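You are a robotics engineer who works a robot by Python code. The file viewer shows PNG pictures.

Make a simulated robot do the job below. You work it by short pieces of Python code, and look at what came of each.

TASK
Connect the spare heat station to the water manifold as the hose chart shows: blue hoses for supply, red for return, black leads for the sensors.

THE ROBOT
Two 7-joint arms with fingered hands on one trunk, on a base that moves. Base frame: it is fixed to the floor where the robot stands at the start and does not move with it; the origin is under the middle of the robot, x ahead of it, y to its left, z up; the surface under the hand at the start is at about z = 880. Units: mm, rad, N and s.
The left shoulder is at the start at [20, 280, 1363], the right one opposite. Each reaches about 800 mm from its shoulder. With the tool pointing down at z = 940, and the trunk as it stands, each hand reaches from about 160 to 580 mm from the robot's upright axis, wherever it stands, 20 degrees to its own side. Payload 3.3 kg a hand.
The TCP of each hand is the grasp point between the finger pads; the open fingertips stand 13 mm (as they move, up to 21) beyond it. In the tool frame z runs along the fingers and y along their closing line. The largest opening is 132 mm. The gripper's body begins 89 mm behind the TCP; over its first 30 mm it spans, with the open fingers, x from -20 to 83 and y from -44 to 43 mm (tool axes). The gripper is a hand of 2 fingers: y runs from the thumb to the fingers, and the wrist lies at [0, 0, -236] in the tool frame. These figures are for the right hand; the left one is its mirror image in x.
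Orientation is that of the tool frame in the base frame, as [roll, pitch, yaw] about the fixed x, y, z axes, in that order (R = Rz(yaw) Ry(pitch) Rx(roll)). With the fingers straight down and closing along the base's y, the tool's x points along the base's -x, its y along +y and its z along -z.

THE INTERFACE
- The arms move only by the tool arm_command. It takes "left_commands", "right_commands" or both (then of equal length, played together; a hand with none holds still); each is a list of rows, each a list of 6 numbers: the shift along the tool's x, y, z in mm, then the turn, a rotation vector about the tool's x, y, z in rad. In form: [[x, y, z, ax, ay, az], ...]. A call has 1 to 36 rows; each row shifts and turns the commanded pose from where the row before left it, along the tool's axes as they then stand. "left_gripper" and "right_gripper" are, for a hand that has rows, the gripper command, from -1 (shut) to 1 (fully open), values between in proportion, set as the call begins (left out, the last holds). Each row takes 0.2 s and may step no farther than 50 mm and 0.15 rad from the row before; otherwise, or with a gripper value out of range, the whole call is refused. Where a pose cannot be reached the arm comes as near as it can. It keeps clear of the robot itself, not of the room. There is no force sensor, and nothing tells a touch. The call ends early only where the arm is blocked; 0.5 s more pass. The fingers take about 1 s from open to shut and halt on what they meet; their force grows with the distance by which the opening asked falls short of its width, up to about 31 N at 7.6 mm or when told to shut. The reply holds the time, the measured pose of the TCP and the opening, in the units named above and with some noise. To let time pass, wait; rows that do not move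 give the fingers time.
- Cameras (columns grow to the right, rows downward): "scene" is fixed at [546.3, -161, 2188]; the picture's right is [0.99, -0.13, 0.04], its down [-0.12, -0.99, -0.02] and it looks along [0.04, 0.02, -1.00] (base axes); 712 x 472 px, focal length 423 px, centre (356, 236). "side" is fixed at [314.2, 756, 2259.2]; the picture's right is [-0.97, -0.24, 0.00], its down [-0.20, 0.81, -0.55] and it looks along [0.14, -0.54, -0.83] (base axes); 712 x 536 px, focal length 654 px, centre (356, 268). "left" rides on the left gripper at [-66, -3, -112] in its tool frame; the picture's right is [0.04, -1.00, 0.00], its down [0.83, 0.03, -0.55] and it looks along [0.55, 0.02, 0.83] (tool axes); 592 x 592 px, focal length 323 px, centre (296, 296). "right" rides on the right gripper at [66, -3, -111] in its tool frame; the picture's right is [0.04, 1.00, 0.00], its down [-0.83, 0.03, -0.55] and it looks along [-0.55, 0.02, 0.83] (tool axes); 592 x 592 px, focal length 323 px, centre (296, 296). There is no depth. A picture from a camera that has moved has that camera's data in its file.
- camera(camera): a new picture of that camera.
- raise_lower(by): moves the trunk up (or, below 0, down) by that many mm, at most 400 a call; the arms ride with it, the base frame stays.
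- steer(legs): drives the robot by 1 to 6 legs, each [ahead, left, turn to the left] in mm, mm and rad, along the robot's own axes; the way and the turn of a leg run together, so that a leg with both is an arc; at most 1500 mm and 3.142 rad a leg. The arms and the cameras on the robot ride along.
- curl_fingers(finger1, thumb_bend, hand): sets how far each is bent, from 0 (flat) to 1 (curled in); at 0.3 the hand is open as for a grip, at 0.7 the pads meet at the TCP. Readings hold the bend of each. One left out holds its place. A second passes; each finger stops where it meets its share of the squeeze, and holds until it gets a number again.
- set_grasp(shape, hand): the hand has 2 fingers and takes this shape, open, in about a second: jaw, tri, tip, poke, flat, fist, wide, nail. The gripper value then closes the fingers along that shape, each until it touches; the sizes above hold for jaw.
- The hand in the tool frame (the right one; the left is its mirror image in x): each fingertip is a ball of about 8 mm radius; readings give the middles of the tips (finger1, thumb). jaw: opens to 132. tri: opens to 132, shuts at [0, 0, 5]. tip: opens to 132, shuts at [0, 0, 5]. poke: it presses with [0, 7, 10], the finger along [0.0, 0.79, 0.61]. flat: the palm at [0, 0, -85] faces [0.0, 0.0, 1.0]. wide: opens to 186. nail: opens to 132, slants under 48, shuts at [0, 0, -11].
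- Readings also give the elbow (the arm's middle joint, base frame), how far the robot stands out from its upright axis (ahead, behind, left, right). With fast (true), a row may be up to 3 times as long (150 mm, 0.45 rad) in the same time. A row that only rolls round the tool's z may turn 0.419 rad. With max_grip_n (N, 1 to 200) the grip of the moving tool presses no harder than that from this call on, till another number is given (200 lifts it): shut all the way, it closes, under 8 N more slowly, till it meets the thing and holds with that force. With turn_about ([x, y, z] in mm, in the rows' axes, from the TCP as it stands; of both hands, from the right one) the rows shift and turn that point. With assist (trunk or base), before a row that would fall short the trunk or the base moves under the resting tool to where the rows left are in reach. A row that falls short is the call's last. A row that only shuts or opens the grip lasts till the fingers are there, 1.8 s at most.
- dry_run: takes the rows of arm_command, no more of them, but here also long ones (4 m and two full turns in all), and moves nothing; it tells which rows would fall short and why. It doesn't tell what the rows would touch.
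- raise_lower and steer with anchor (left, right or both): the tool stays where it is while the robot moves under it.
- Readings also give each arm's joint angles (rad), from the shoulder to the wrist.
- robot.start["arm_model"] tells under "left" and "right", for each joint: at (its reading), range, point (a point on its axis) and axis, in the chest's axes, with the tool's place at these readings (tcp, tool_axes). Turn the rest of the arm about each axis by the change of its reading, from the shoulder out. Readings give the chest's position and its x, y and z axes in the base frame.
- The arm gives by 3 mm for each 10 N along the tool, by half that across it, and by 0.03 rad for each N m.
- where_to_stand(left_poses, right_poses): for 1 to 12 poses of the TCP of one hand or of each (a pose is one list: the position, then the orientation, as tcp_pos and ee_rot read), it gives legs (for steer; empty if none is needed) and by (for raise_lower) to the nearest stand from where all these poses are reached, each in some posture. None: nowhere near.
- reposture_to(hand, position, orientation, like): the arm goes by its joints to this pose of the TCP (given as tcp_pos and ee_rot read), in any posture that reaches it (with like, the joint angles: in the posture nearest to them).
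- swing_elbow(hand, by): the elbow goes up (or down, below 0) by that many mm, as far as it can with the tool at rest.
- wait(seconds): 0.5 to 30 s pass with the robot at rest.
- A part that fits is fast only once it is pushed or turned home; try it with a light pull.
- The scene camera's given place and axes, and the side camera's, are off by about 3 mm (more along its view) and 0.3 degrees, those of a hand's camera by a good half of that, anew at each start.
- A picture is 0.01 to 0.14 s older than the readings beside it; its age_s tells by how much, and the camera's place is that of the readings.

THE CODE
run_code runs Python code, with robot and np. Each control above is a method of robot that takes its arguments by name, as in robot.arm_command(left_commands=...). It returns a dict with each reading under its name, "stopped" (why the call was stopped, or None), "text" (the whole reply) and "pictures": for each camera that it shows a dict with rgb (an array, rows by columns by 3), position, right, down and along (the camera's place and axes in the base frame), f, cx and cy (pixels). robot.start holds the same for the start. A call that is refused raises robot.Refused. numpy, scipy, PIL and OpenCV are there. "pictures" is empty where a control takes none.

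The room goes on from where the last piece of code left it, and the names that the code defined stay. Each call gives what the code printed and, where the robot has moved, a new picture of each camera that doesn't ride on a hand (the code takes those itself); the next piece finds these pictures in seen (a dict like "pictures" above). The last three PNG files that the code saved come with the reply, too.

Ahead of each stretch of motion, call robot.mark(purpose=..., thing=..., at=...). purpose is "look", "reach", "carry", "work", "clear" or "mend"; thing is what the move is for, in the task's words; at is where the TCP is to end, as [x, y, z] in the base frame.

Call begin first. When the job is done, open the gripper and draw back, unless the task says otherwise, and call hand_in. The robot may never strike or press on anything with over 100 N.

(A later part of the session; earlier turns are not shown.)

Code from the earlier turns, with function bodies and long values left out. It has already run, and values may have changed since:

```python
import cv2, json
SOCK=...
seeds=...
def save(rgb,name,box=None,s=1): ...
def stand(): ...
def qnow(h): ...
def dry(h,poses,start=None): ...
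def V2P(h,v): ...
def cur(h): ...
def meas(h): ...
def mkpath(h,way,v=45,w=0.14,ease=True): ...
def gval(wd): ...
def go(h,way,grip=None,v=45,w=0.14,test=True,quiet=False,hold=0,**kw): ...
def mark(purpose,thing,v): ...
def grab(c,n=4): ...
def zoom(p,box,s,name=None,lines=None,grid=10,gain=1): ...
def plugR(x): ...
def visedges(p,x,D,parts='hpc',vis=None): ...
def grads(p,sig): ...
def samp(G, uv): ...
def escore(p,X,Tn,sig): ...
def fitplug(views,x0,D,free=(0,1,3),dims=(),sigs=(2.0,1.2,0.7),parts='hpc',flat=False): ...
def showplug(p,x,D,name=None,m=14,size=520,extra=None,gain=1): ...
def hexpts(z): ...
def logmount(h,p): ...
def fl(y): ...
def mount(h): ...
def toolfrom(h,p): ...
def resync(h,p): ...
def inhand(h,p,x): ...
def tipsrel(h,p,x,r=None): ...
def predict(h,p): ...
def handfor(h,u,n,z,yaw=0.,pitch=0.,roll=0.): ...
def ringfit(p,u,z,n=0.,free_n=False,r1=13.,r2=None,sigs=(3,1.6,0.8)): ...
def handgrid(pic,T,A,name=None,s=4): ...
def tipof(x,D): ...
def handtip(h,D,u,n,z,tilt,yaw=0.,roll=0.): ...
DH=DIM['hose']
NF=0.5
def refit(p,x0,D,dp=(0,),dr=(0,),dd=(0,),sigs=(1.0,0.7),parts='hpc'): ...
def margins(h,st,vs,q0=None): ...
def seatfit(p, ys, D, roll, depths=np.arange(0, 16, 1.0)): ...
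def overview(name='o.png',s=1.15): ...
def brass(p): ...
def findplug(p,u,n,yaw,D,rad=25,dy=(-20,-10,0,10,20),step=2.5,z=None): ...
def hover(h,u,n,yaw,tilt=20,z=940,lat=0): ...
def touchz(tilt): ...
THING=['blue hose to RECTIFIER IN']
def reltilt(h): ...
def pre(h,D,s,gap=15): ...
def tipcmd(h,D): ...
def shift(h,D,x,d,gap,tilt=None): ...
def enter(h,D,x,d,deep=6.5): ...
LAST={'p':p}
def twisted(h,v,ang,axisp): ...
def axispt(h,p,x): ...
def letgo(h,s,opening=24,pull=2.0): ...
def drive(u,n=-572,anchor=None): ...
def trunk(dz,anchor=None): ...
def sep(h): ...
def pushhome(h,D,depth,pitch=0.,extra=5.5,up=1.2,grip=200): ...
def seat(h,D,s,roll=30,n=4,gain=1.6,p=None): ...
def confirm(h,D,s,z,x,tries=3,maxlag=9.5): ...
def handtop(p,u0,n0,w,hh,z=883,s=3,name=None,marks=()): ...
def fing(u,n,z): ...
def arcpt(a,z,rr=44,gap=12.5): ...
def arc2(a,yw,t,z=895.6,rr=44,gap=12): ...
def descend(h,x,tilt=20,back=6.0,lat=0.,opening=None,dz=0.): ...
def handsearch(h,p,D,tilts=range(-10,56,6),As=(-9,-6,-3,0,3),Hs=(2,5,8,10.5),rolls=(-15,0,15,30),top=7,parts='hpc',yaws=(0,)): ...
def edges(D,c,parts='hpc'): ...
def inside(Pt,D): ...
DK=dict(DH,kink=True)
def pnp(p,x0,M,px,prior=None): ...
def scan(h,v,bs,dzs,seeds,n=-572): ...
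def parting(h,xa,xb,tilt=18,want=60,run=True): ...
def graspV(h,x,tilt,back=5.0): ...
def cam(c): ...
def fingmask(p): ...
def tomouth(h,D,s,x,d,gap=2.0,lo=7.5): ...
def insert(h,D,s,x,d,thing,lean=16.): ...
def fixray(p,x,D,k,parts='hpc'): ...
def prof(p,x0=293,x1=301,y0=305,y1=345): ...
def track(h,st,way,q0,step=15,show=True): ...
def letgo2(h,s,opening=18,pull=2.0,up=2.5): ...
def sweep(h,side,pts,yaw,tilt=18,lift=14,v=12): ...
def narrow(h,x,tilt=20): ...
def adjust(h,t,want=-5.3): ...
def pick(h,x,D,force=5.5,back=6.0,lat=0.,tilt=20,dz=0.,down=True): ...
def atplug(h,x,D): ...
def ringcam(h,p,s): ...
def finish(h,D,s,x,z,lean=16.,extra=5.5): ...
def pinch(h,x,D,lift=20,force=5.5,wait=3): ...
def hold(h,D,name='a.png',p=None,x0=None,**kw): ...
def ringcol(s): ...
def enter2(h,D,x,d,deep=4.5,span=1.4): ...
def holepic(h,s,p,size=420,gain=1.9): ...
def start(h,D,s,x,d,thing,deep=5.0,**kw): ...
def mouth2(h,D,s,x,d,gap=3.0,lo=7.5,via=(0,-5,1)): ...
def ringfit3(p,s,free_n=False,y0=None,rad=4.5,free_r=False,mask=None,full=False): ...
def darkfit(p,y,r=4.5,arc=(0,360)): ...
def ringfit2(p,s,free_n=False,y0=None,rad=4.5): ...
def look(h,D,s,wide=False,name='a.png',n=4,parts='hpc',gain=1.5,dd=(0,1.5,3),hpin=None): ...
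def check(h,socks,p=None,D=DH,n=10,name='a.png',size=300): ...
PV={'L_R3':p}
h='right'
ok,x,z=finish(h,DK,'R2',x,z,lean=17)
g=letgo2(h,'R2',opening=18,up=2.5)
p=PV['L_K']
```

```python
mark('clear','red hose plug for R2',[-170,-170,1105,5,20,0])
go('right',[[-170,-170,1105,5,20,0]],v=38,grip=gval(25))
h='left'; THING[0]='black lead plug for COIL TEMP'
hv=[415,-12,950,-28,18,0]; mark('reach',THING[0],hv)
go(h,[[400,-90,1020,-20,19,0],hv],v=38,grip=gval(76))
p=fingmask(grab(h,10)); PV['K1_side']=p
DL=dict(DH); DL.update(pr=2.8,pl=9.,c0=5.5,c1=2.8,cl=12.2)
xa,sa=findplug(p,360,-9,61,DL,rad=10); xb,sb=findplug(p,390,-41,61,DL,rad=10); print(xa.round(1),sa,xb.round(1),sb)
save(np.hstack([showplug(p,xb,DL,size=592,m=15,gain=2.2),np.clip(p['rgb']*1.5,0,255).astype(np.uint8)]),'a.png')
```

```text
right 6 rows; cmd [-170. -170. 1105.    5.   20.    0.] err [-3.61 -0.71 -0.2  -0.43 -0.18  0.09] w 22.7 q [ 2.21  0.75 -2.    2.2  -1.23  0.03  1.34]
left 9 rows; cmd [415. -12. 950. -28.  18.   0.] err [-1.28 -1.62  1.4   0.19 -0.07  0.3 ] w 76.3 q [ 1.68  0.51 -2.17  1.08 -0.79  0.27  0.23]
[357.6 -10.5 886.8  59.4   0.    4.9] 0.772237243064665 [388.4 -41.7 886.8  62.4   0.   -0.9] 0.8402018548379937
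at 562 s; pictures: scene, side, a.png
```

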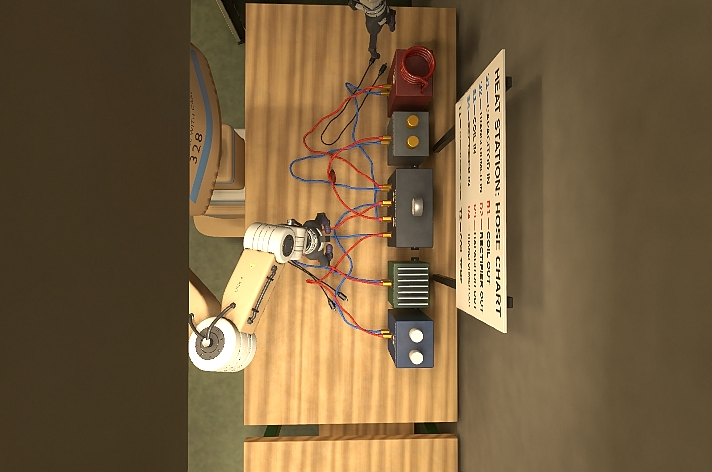

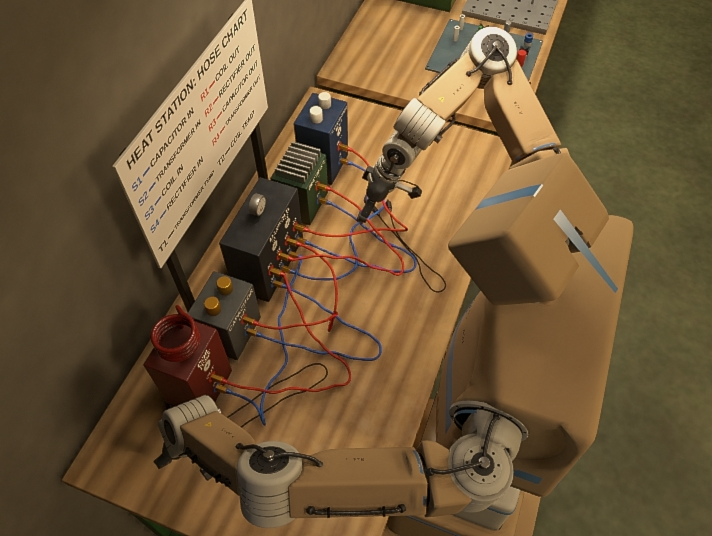

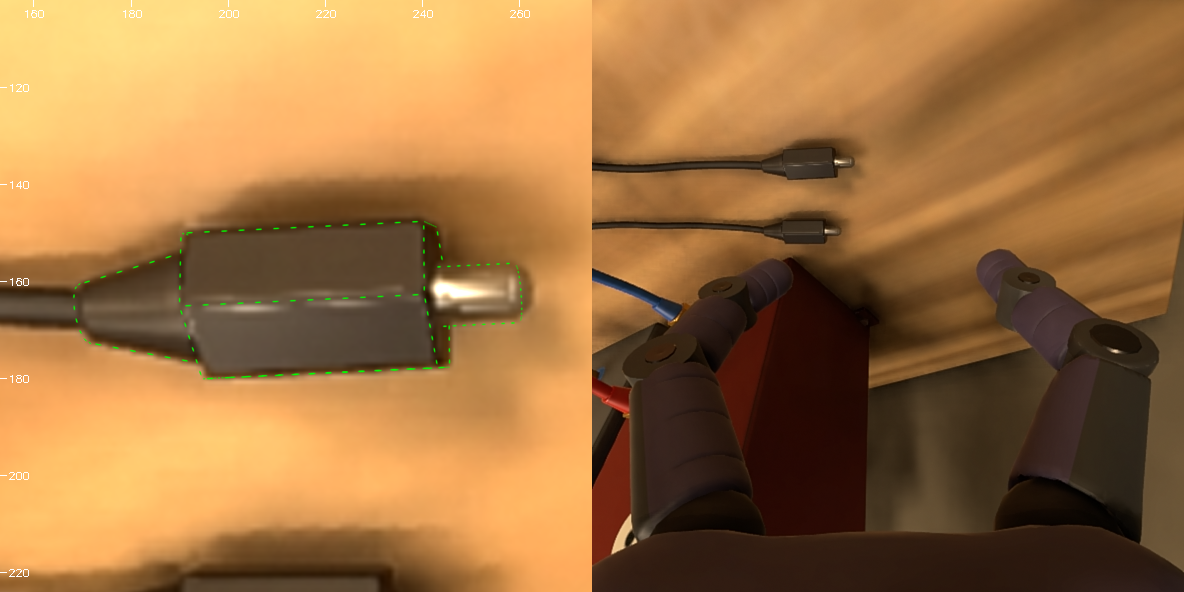

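```python
ims=[]
for x0 in (xb,xa):
    D0=dict(DL); D0['pl']=10.
    x_,D_,s=fitplug([p],x0,D0,free=(0,1,3,5),dims=('R','L','pr','pl','c0','c1','cl'),sigs=(1.0,0.7,0.6)); print(x_.round(1),{k:round(float(v),2) for k,v in D_.items()},round(s,2))
    ims.append(showplug(p,x_,D_,size=700,m=8,gain=2.2))
save(np.hstack(ims),'a.png')
save(zoom(p,(230,140,275,185),16,None,[],grid=10,gain=1.6),'b.png')
```

```text
[388.5 -41.7 886.8  62.3   0.   -1. ] {'R': 8.05, 'L': 23.47, 'pr': 2.3, 'pl': 10.33, 'c0': 5.74, 'c1': 2.92, 'cl': 11.9} 0.85
[357.4 -10.6 886.8  59.3   0.    4.6] {'R': 7.85, 'L': 23.12, 'pr': 1.26, 'pl': 10.6, 'c0': 5.96, 'c1': 2.86, 'cl': 12.3} 0.82
at 562 s; pictures: a.png, b.png
```

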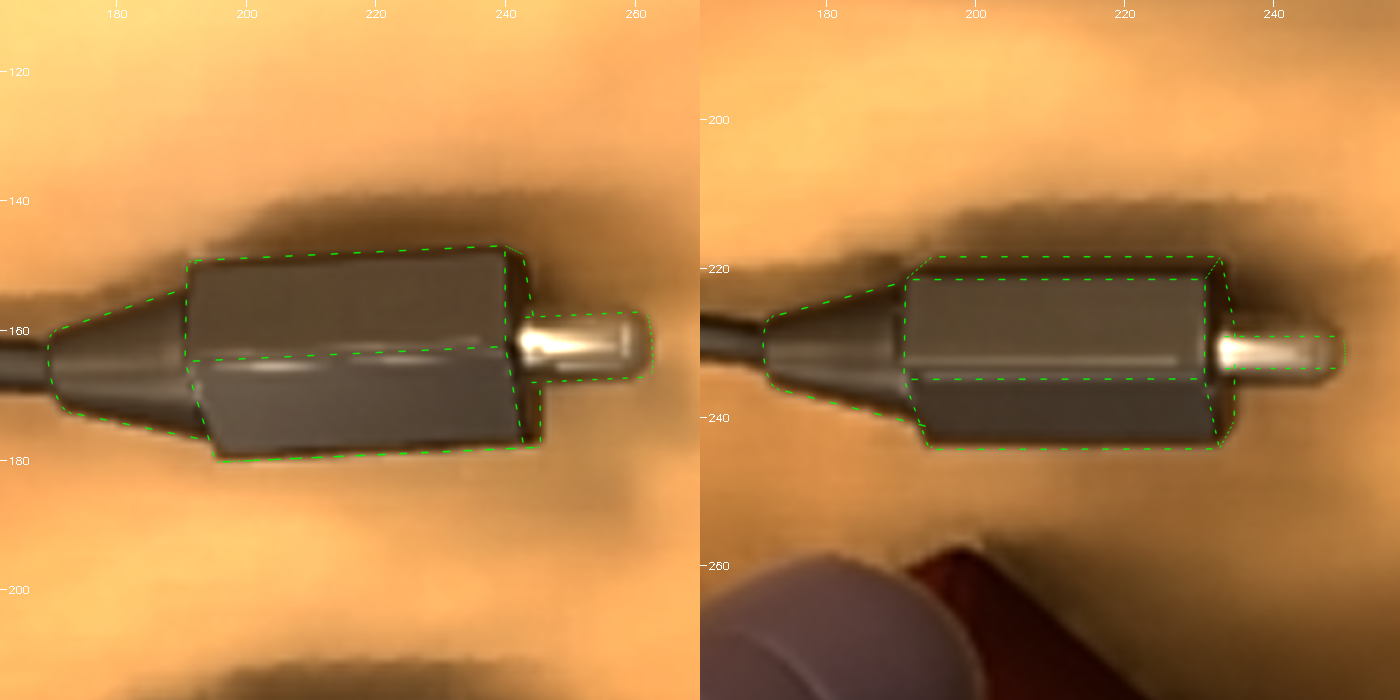

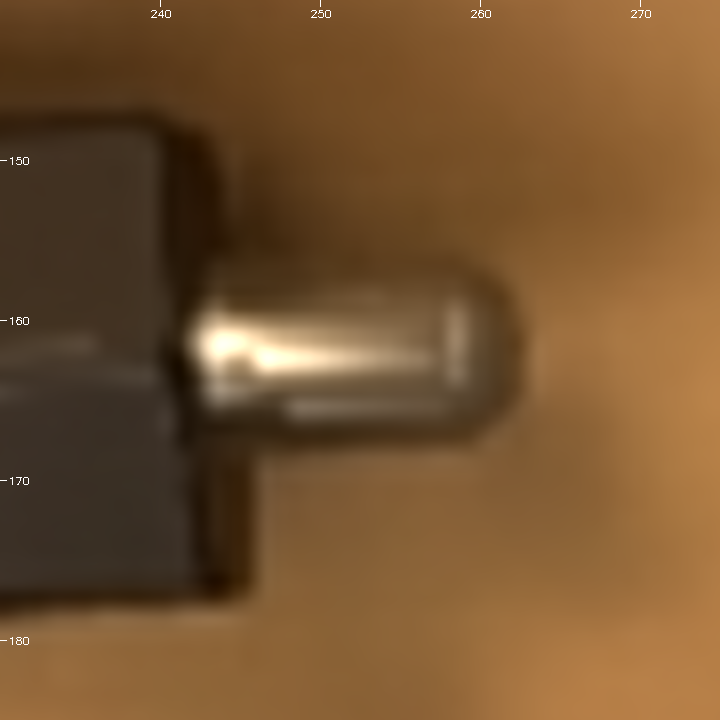

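```python
DL=dict(R=7.85,L=23.7,pr=2.9,pl=10.,c0=5.9,c1=2.9,cl=12.1); D=DL
fw,lf=fl(62); sp=(xb-xa)[:2]@lf; print(sp)
f0=xb[:2]-lf*sp/2-fw*3.5; f1=xb[:2]+lf*28-fw*7
sweep(h,-1,[f0,f1],-28,lift=30)
c=f1+lf*15+fw*2; hv=hover(h,*c,80,13,940); mark('reach',THING[0],hv)
go(h,[[*(c+[18,5]),955,25,15,0],hv],v=30,grip=gval(25),hold=1)
p=fingmask(grab(h,3)); x,s=findplug(p,*c,80,D,rad=14,dy=(-20,-10,0,10,20,30)); print(x.round(1),s,sep(h))
save(np.hstack([showplug(p,x,D,size=592,m=40,gain=1.8),np.clip(p['rgb']*1.3,0,255).astype(np.uint8)]),'a.png')
```

```text
41.96377107608639
z 898.3 897.4
left 17 rows; cmd [406.1 -81.7 940.   80.   13.    0. ] err [ 0.54  1.21  0.6  -0.29  0.18  0.09] w 24.8 q [ 1.63  0.25 -2.08  1.   -1.3   0.12  2.16]
[404.2 -76.8 886.8  78.    0.   -3.5] 0.9769054889172939 42.9
at 570 s; pictures: scene, side, a.png
```

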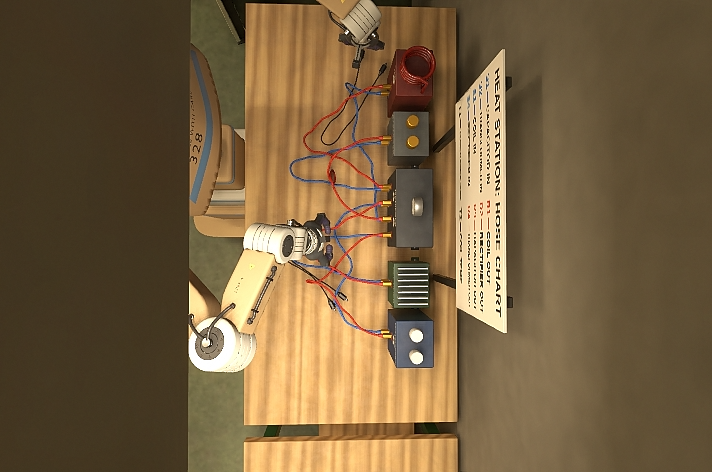

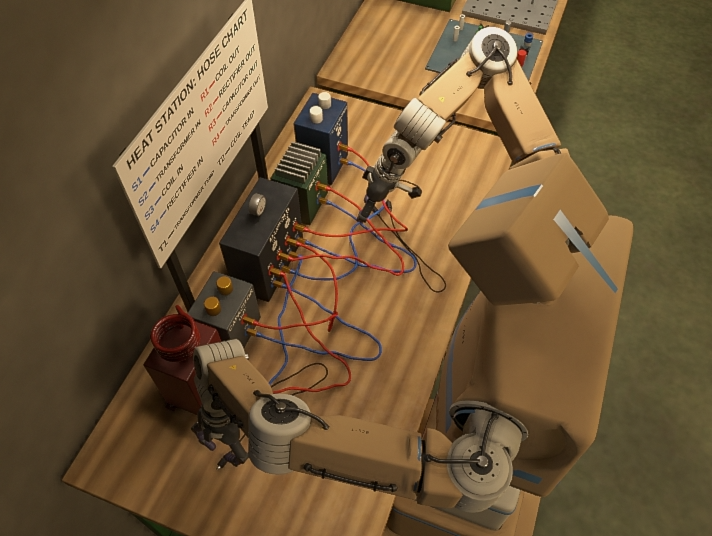

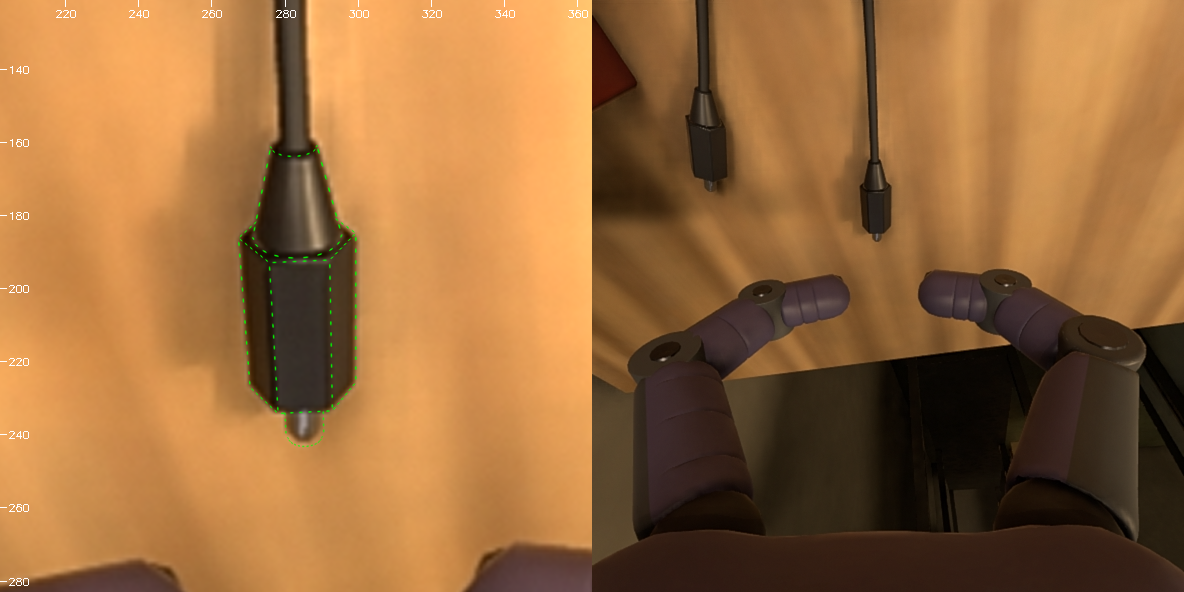

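```python
DL['pl']=9.5
p,x=pick(h,x,D,tilt=13,back=6.0)
```

```text
left 4 rows; cmd [400.8 -77.5 877.2  78.   13.    0. ] err [0.74 0.31 1.21 0.11 0.18 0.31] w 24.8 q [ 1.48  0.15 -2.14  0.78 -1.18  0.12  2.07]
at plug [404.5 -75.7 886.8  77.7  -1.9  -3.6] 0.93 tips [-4.6 -1.3  1.7] (free [-5.5 -1.3  2.5] 0.94 ) z 878.4 [[0.2, 22.2, -10.6], [0.4, -20.7, -10.9]]
sep [29.3, 28.3] 27.6
held: plug [404.1 -76.8 905.   78.1  -0.6  -5.9] score [0.96, 0.96, 0.96] rel tilt [13.7, 13.6, 13.6] rel yaw 0.1 tips [-6.2  0.2  3.3]
at 574 s; pictures: scene, side, a.png
```

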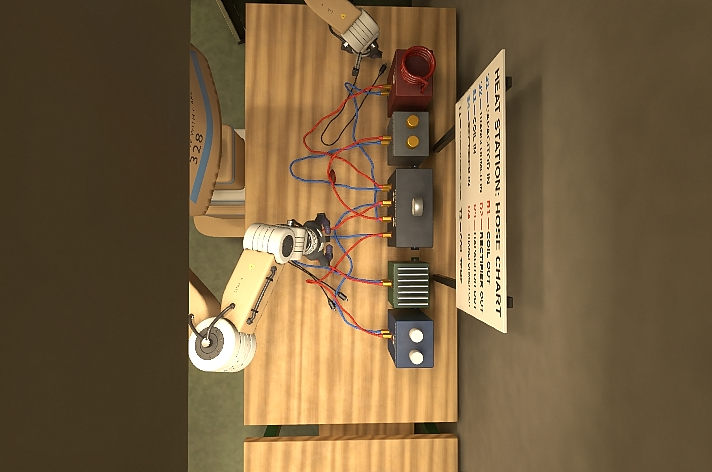

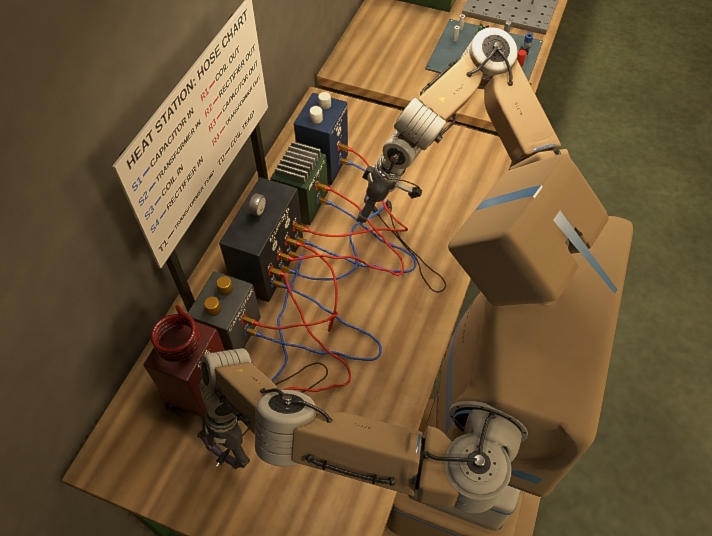

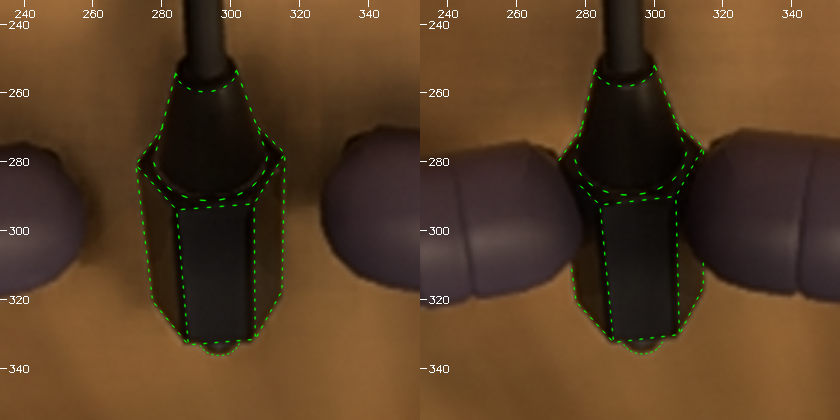

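```python
mark('carry',THING[0],pre(h,D,'coilT'))
for way in ([[460,-95,940,80,15,0],[580,-150,1020,80,22,0],[690,-200,1090,75,30,0]],[[460,-95,940,80,15,0],[580,-140,1000,75,25,0],[690,-170,1050,65,33,0]],[[460,-95,935,80,15,0],[580,-130,980,70,25,0],[690,-150,1010,60,33,0]]):
    Vs=mkpath(h,way,32,0.14); t=dry(h,[V2P(h,v) for v in Vs[:36]]); print(len(Vs),t[:200])
    if t.startswith('every'): break
assert t.startswith('every')
go(h,way,v=32,w=0.14,grip=-1,max_grip_n=12)
print(sep(h)); p=fingmask(grab(h,3)); save(np.clip(p['rgb']*1.3,0,255).astype(np.uint8),'a.png'); overview()
```

```text
14 every row is in reach
left 14 rows; cmd [ 690. -200. 1090.   75.   30.    0.] err [-0.12 -0.67  0.3   0.07 -0.26  0.13] w 8.4 q [ 2.32  1.03 -2.42  1.72 -1.49 -0.18  1.87]
26.2
at 578 s; pictures: scene, side, a.png, o.png
```

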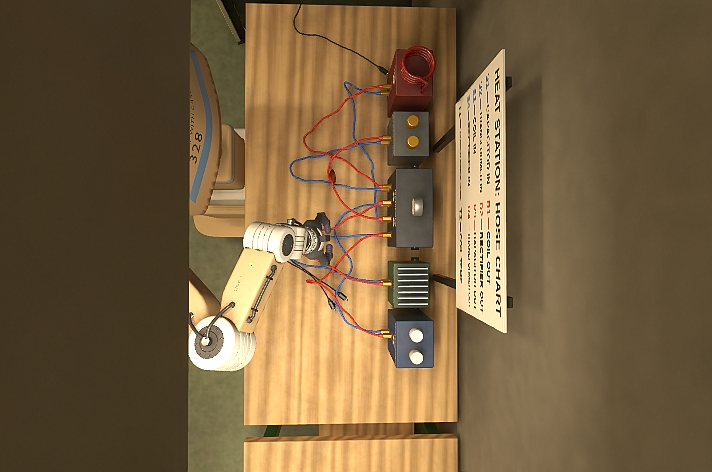

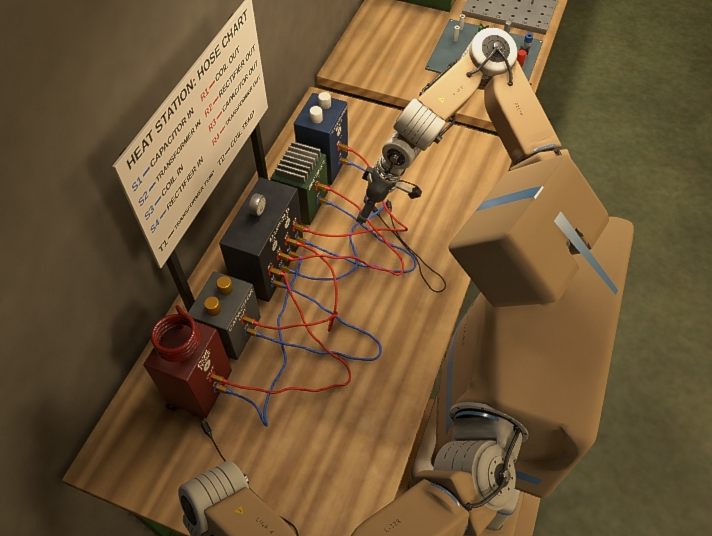

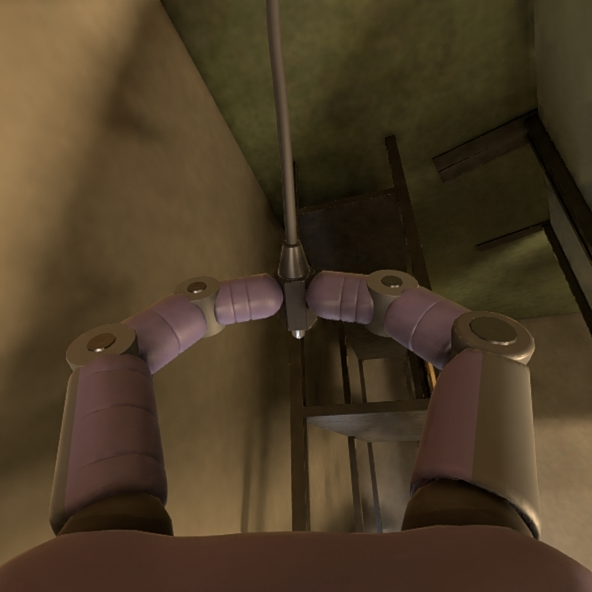

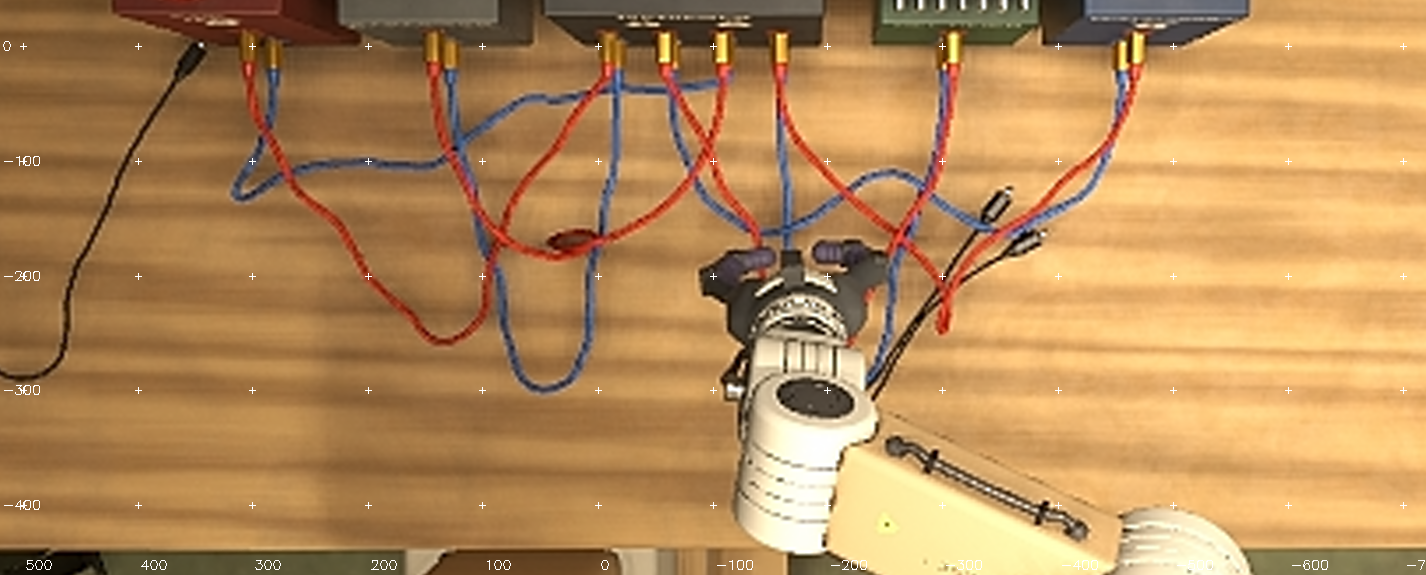

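```python
import inspect
print(stand(), cur('left'), meas('left'), sep('left'))
overview()
```

```text
(np.float64(96.9212648980397), np.float64(-578.4713635181641), -59.399999999999864, np.float64(0.0018472719053097136)) [ 690. -200. 1090.   75.   30.    0.] [ 689.88172079 -200.66813729 1090.3          75.06510649   29.73659251    0.12898661] 26.2
at 578 s; pictures: o.png
```

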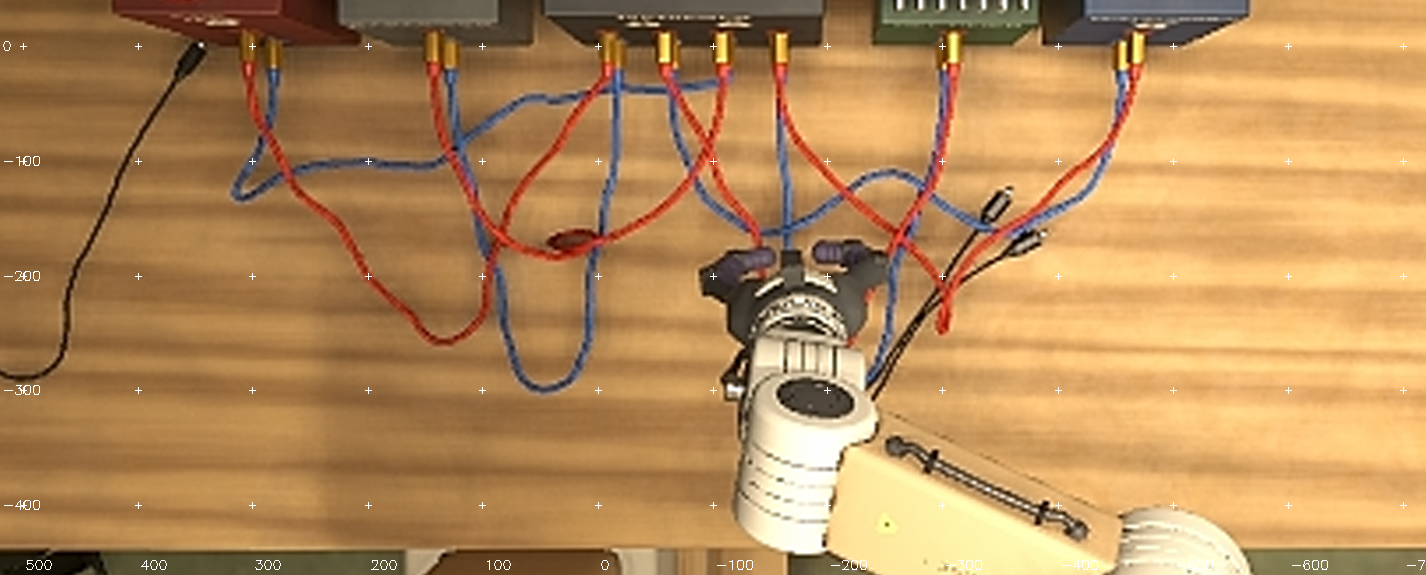

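```python
from PIL import Image
a=robot.camera(camera='scene')['pictures']['scene']['rgb']; b=robot.camera(camera='side')['pictures']['side']['rgb']
Image.fromarray(a).resize((1424,944),Image.LANCZOS).save('s1.png'); Image.fromarray(b).resize((1424,1072),Image.LANCZOS).save('s2.png')
r=hold('left',DL); print(r[1] if len(r)>1 else r)
```

```text
held: plug [ 692.9 -200.  1095.3   76.1   26.1    0.6] score [0.79, 0.79, 0.75] rel tilt [3.6, 3.6, 4.0] rel yaw 1.0 tips [-5.   0.6  6.9]
[ 692.88223061 -200.02124    1095.26292447   76.08561112   26.05939569    0.56948304]
at 578 s; pictures: s1.png, s2.png, a.png
```

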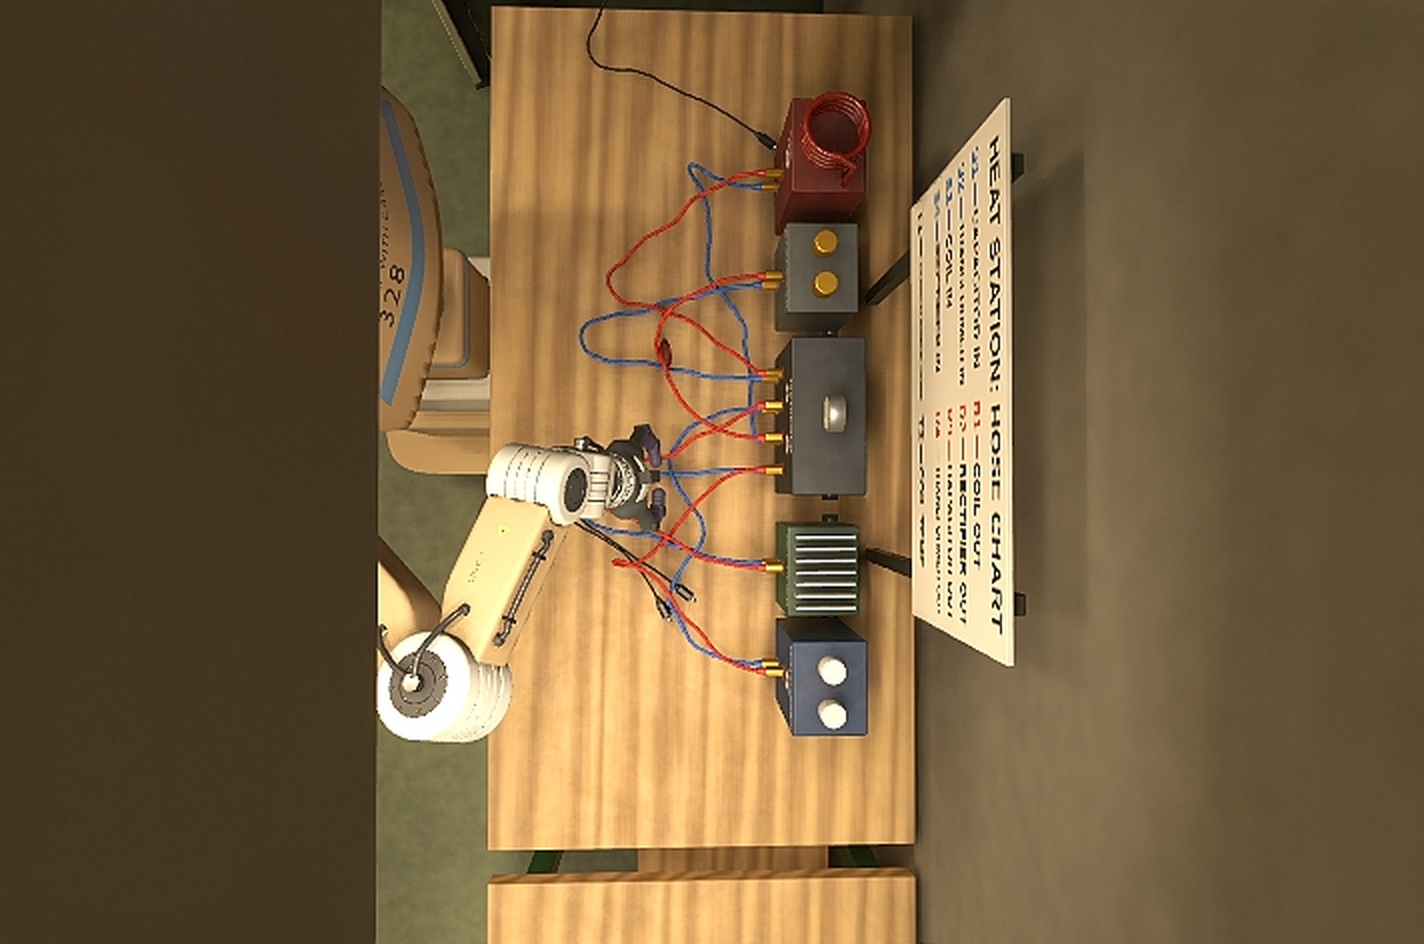

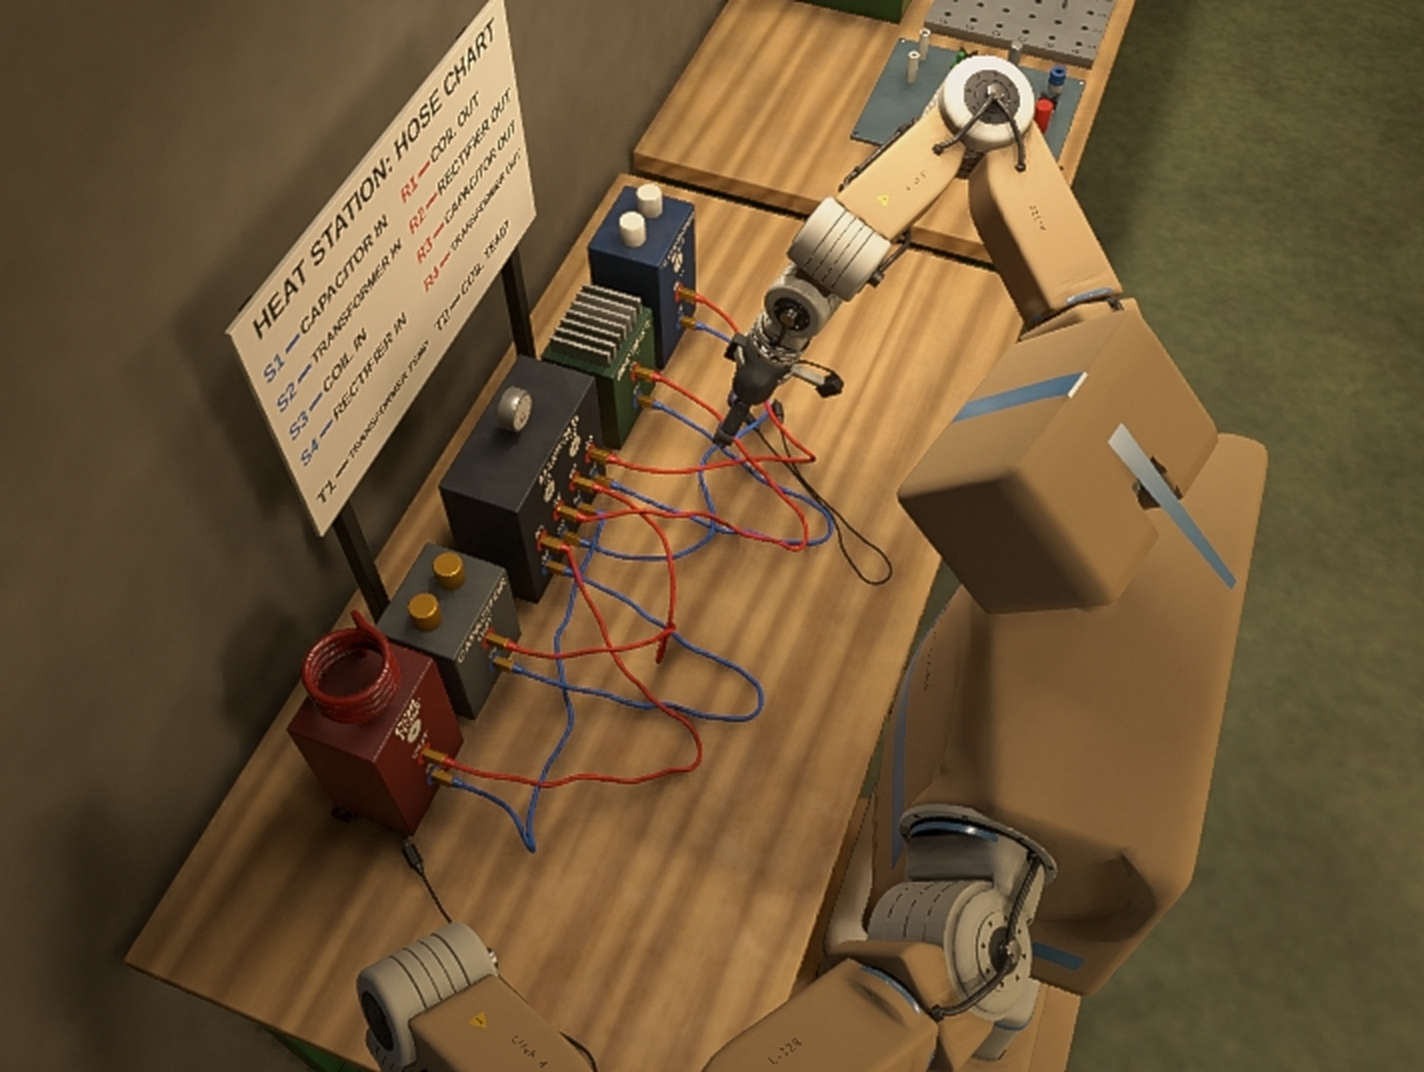

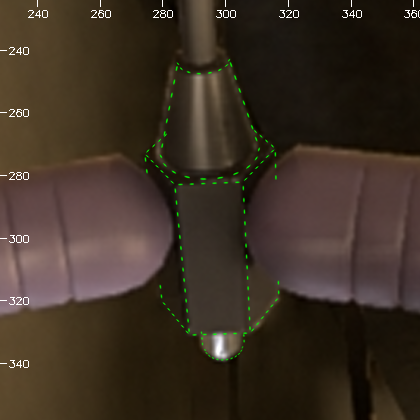

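```python
h='left'; g=handtip(h,DL,271,NF-18,1034,12); print(g.round(1)); print(SOCK)
```

```text
[ 269.9  -42.7 1025.4   -0.9   12.     0. ]
{'S1': (-19.3, 921.5), 'S2': (-65.8, 921.5), 'S3': (-112.2, 921.5), 'S4': (-158.5, 921.5), 'R1': (-19.3, 976.5), 'R2': (-65.8, 976.5), 'R3': (-112.2, 976.5), 'R4': (-158.5, 976.5), 'T1': (-54.0, 1031.5), 'T2': (-124.3, 1031.5), 'coilI': (271.0, 921.5), 'coilO': (271.0, 976.5), 'coilT': (271.0, 1031.5), 'capI': (121.0, 921.5), 'capO': (121.0, 976.5), 'recI': (-299, 921.5), 'recO': (-299, 976.5), 'traI': (-449.5, 921.5), 'traO': (-449.5, 976.5), 'traT': (-449.5, 1031.5)}
at 578 s; pictures: none, as the robot has not moved
```

```python
h='left'
for tl in (9,17):
    scan(h,[270,-25,1026,0,tl,0],[-200,-150,-100,-50,0,50,97],[0,-30,-60,-100],seeds[h]+[qnow(h)])
way=[list(cur(h)),[520,-190,1090,40,22,0],[330,-110,1060,5,14,0],list(g),[270,-25,1026,0,9,0],[270,-12,1026,0,17,0]]
_=track(h,stand(),way,qnow(h))
```

```text
b   -200  -150  -100   -50     0    50    97
   0   0.36  0.34  0.38  0.37  0.38  0.37  0.38
 -30   0.34  0.35  0.34  0.35  0.36  0.36  0.36
 -60   0.11  0.31  0.32  0.33  0.34  0.34  0.35
-100   0.01  0.25  0.28  0.30  0.31  0.32  0.30
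   b   -200  -150  -100   -50     0    50    97
   0   0.46  0.45  0.45  0.44  0.43  0.42  0.41
 -30   0.42  0.41  0.41  0.41  0.41  0.41  0.40
 -60   0.38  0.38  0.38  0.39  0.39  0.39  0.39
-100   0.33  0.33  0.35  0.36  0.37  0.37  0.37
[ 520. -190. 1090.   40.   22.    0.] (0.03, 3) [ 2.36  0.88 -2.35  2.12 -1.31 -0.04  1.79]
[ 330. -110. 1060.    5.   14.    0.] (0.18, 5) [ 2.05  0.41 -2.14  1.7  -1.1   0.15  1.35]
[ 270.  -43. 1025.   -1.   12.    0.] (0.38, 5) [ 1.85  0.1  -2.16  1.1  -1.06  0.32  1.05]
[ 270.  -25. 1026.    0.    9.    0.] (0.29, 3) [ 1.8  -0.05 -2.27  0.76 -1.09  0.54  0.92]
[ 270.  -12. 1026.    0.   17.    0.] (0.39, 5) [ 1.8   0.08 -2.11  0.99 -1.07  0.23  0.99]
at 578 s; pictures: none, as the robot has not moved
```

```python
h='left'; THING[0]='black lead for COIL TEMP'
g=handtip(h,DL,271,NF-18,1034.5,12); mark('carry',THING[0],g)
go(h,[[510,-195,1085,38,21,0],[325,-115,1052,4,13,0],g],grip=-1,max_grip_n=12,v=38,hold=1)
p,x,d,im=look(h,DL,'coilT',wide=True)
Image.fromarray(np.rot90(p['rgb'],2)).resize((888,888),Image.LANCZOS).save('b.png'); overview()
```

```text
left 16 rows; cmd [ 269.9  -42.7 1025.9   -0.9   12.     0. ] err [-1.56  2.33  0.23  0.01  0.03  0.26] w 7.8 q [ 1.9   0.1  -2.21  1.16 -1.02  0.34  1.1 ]
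score 0.71 tip-hole [ -0.1 -16.6   4.9] off ray [-0.6 -6.8] yaw -0.4 pitch 7.2 roll 3 rel 4.7 tips [-4.4 -0.   4.5] raw h 7.2 ring [ 270.6 1032.2] 0.8 0.63 hand [ 269.7  -39.6 1027.4   -0.9   11.9    0.3]
Traceback (most recent call last):
  File "code210", line 6, in <module>
    Image.fromarray(np.rot90(p['rgb'],2)).resize((888,888),Image.LANCZOS).save('b.png'); overview()
    ~~~~~~~~~~~~~~~^^^^^^^^^^^^^^^^^^^^^^
TypeError: Cannot handle this data type: (1, 1, 3), <f4
at 582 s; pictures: scene, side, a.png
```

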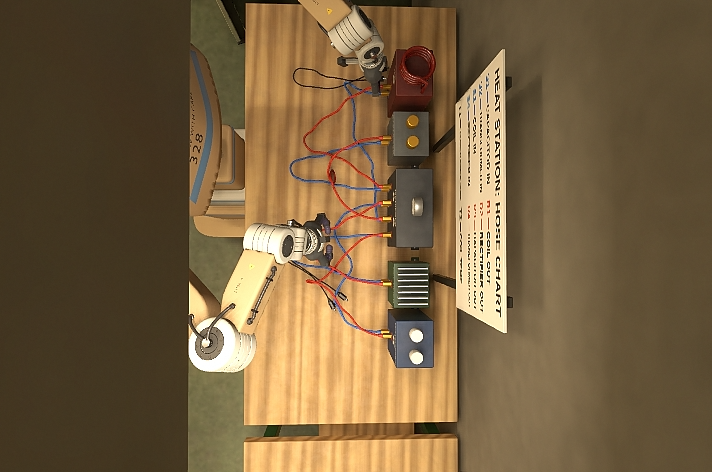

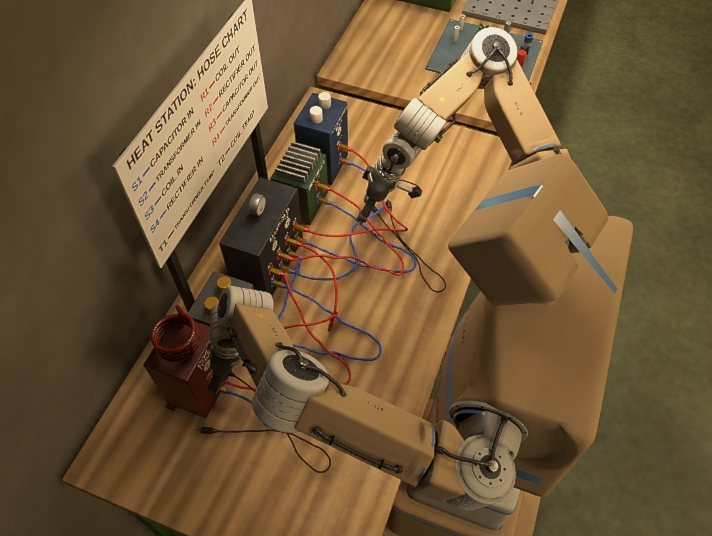

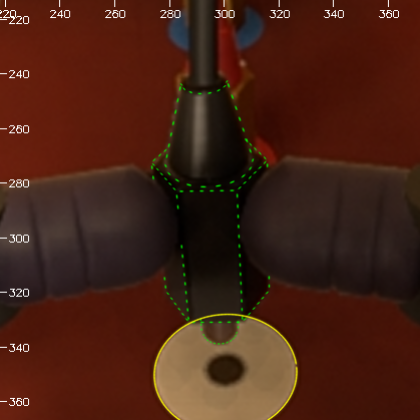

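```python
h='left'
p,x,d,im=mouth2(h,DL,'coilT',x,d,lo=5)
hp=holepic(h,'coilT',p); save(np.hstack([im,hp]),'a.png')
```

```text
score 0.75 tip-hole [ 0.5 -5.3  1.5] off ray [ 0.3 -2.7] yaw 0.4 pitch 7.3 roll 2 rel 2.2 tips [-4.   0.1  4.8] raw h 7.0 ring [ 269.4 1031.4] 0.3 0.65 hand [ 269.   -28.7 1023.7   -0.6    9.5    0.2]
at 583 s; pictures: scene, side, a.png
```

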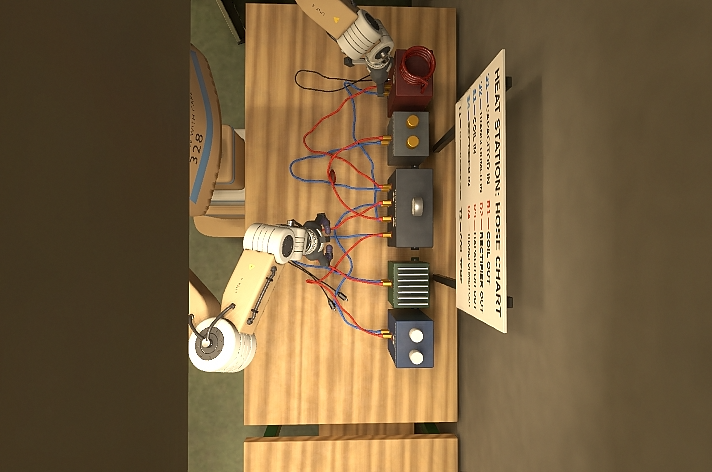

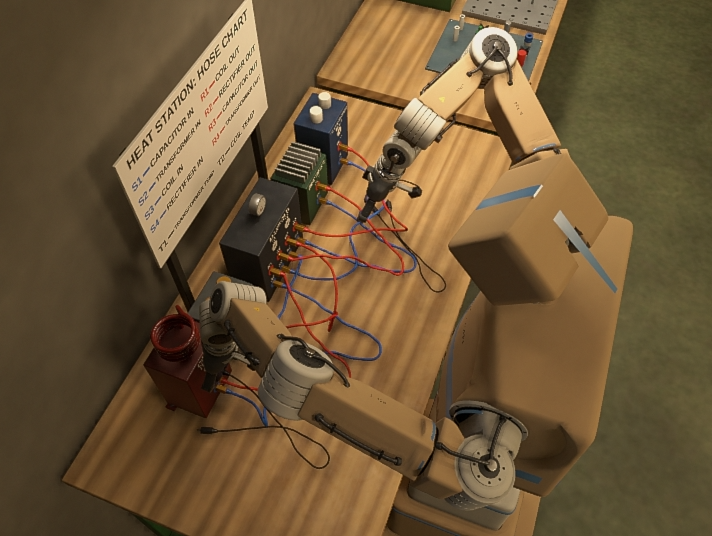

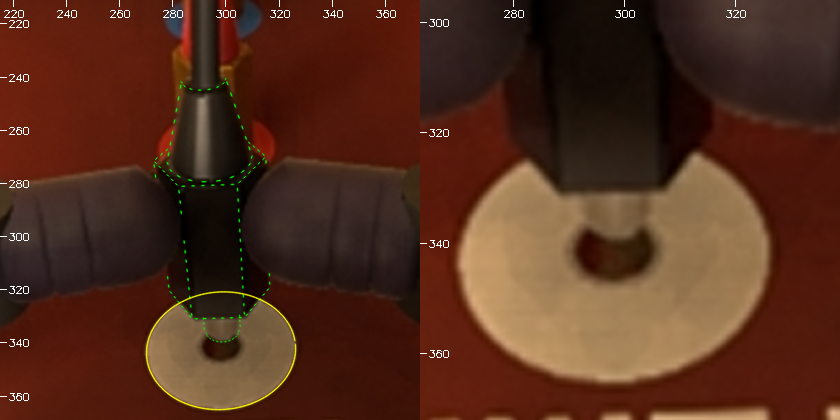

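```python
h='left'
enter2(h,DL,x,d,deep=4.2)
p,x,z,im=seat(h,DL,'coilT',roll=x[5]); LAST['p']=p; save(np.hstack([im,holepic(h,'coilT',p)]),'a.png')
```

```text
left 7 rows; cmd [ 269.4  -20.  1022.1   -0.5    9.8    0. ] err [-0.35  1.02 -0.45 -0.04 -0.17  0.37] w 7.7 q [ 1.81 -0.02 -2.25  0.82 -1.08  0.49  0.93]
depth 1.0 yaw -0.5 pitch 1.4 roll 1 score 0.63 tips [-0.6 -0.   1. ] ring [ 269.3 1032.4] 0.63 hand [ 268.6  -18.6 1021.9   -0.6    9.5    0.2]
at 585 s; pictures: scene, side, a.png
```

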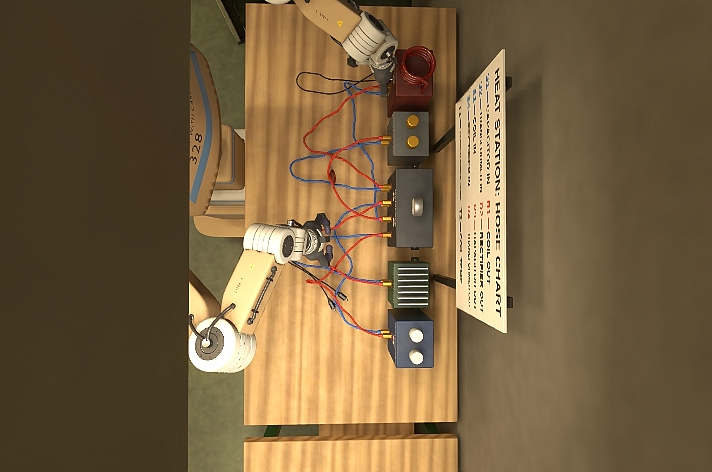

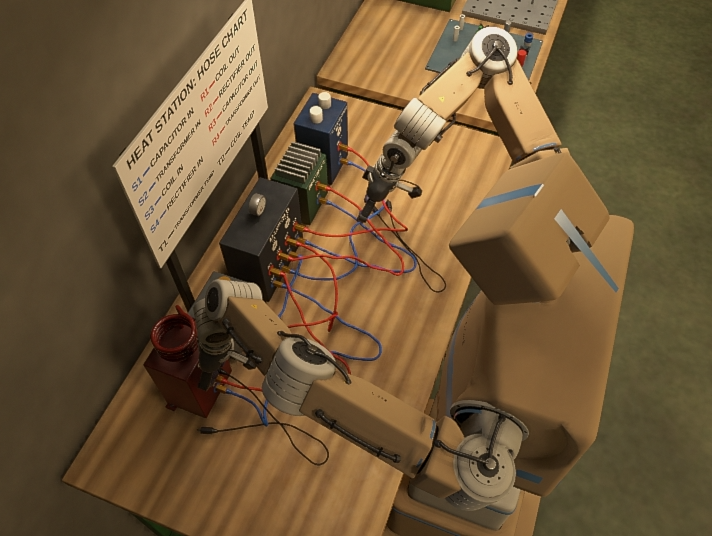

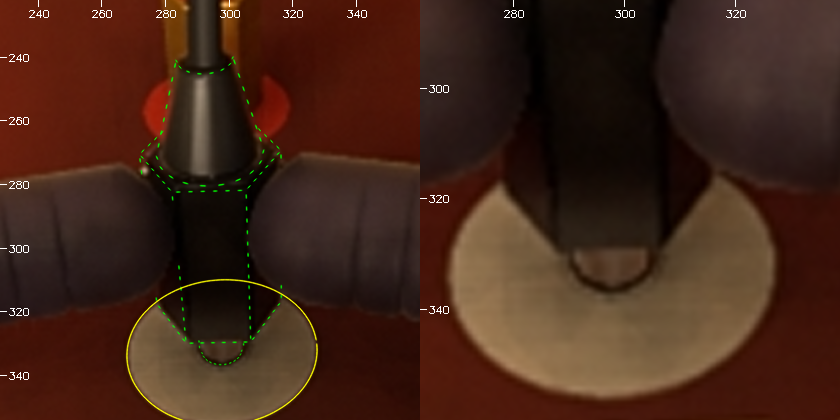

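```python
h='left'; c=cur(h)
go(h,[c+[0,1.8,0.4,0,0,0],c+[-0.2,3.5,1.3,0,0,0]],v=2.5,hold=1,grip=-1,max_grip_n=14)
p,x,z,im=seat(h,DL,'coilT',roll=x[5]); LAST['p']=p; save(np.hstack([im,holepic(h,'coilT',p)]),'a.png')
```

```text
left 3 rows; cmd [ 269.2  -16.5 1023.4   -0.5    9.8    0. ] err [-1.46 -2.52  0.05  0.01 -0.4   0.32] w 7.1 q [ 1.81 -0.04 -2.27  0.78 -1.08  0.52  0.92]
depth 2.9 yaw 0.3 pitch -0.6 roll -3 score 0.67 tips [-0.5  0.2  1.2] ring [ 269.5 1031.8] 0.67 hand [ 268.4  -16.9 1022.4   -0.6    9.3    0.4]
at 586 s; pictures: scene, side, a.png
```

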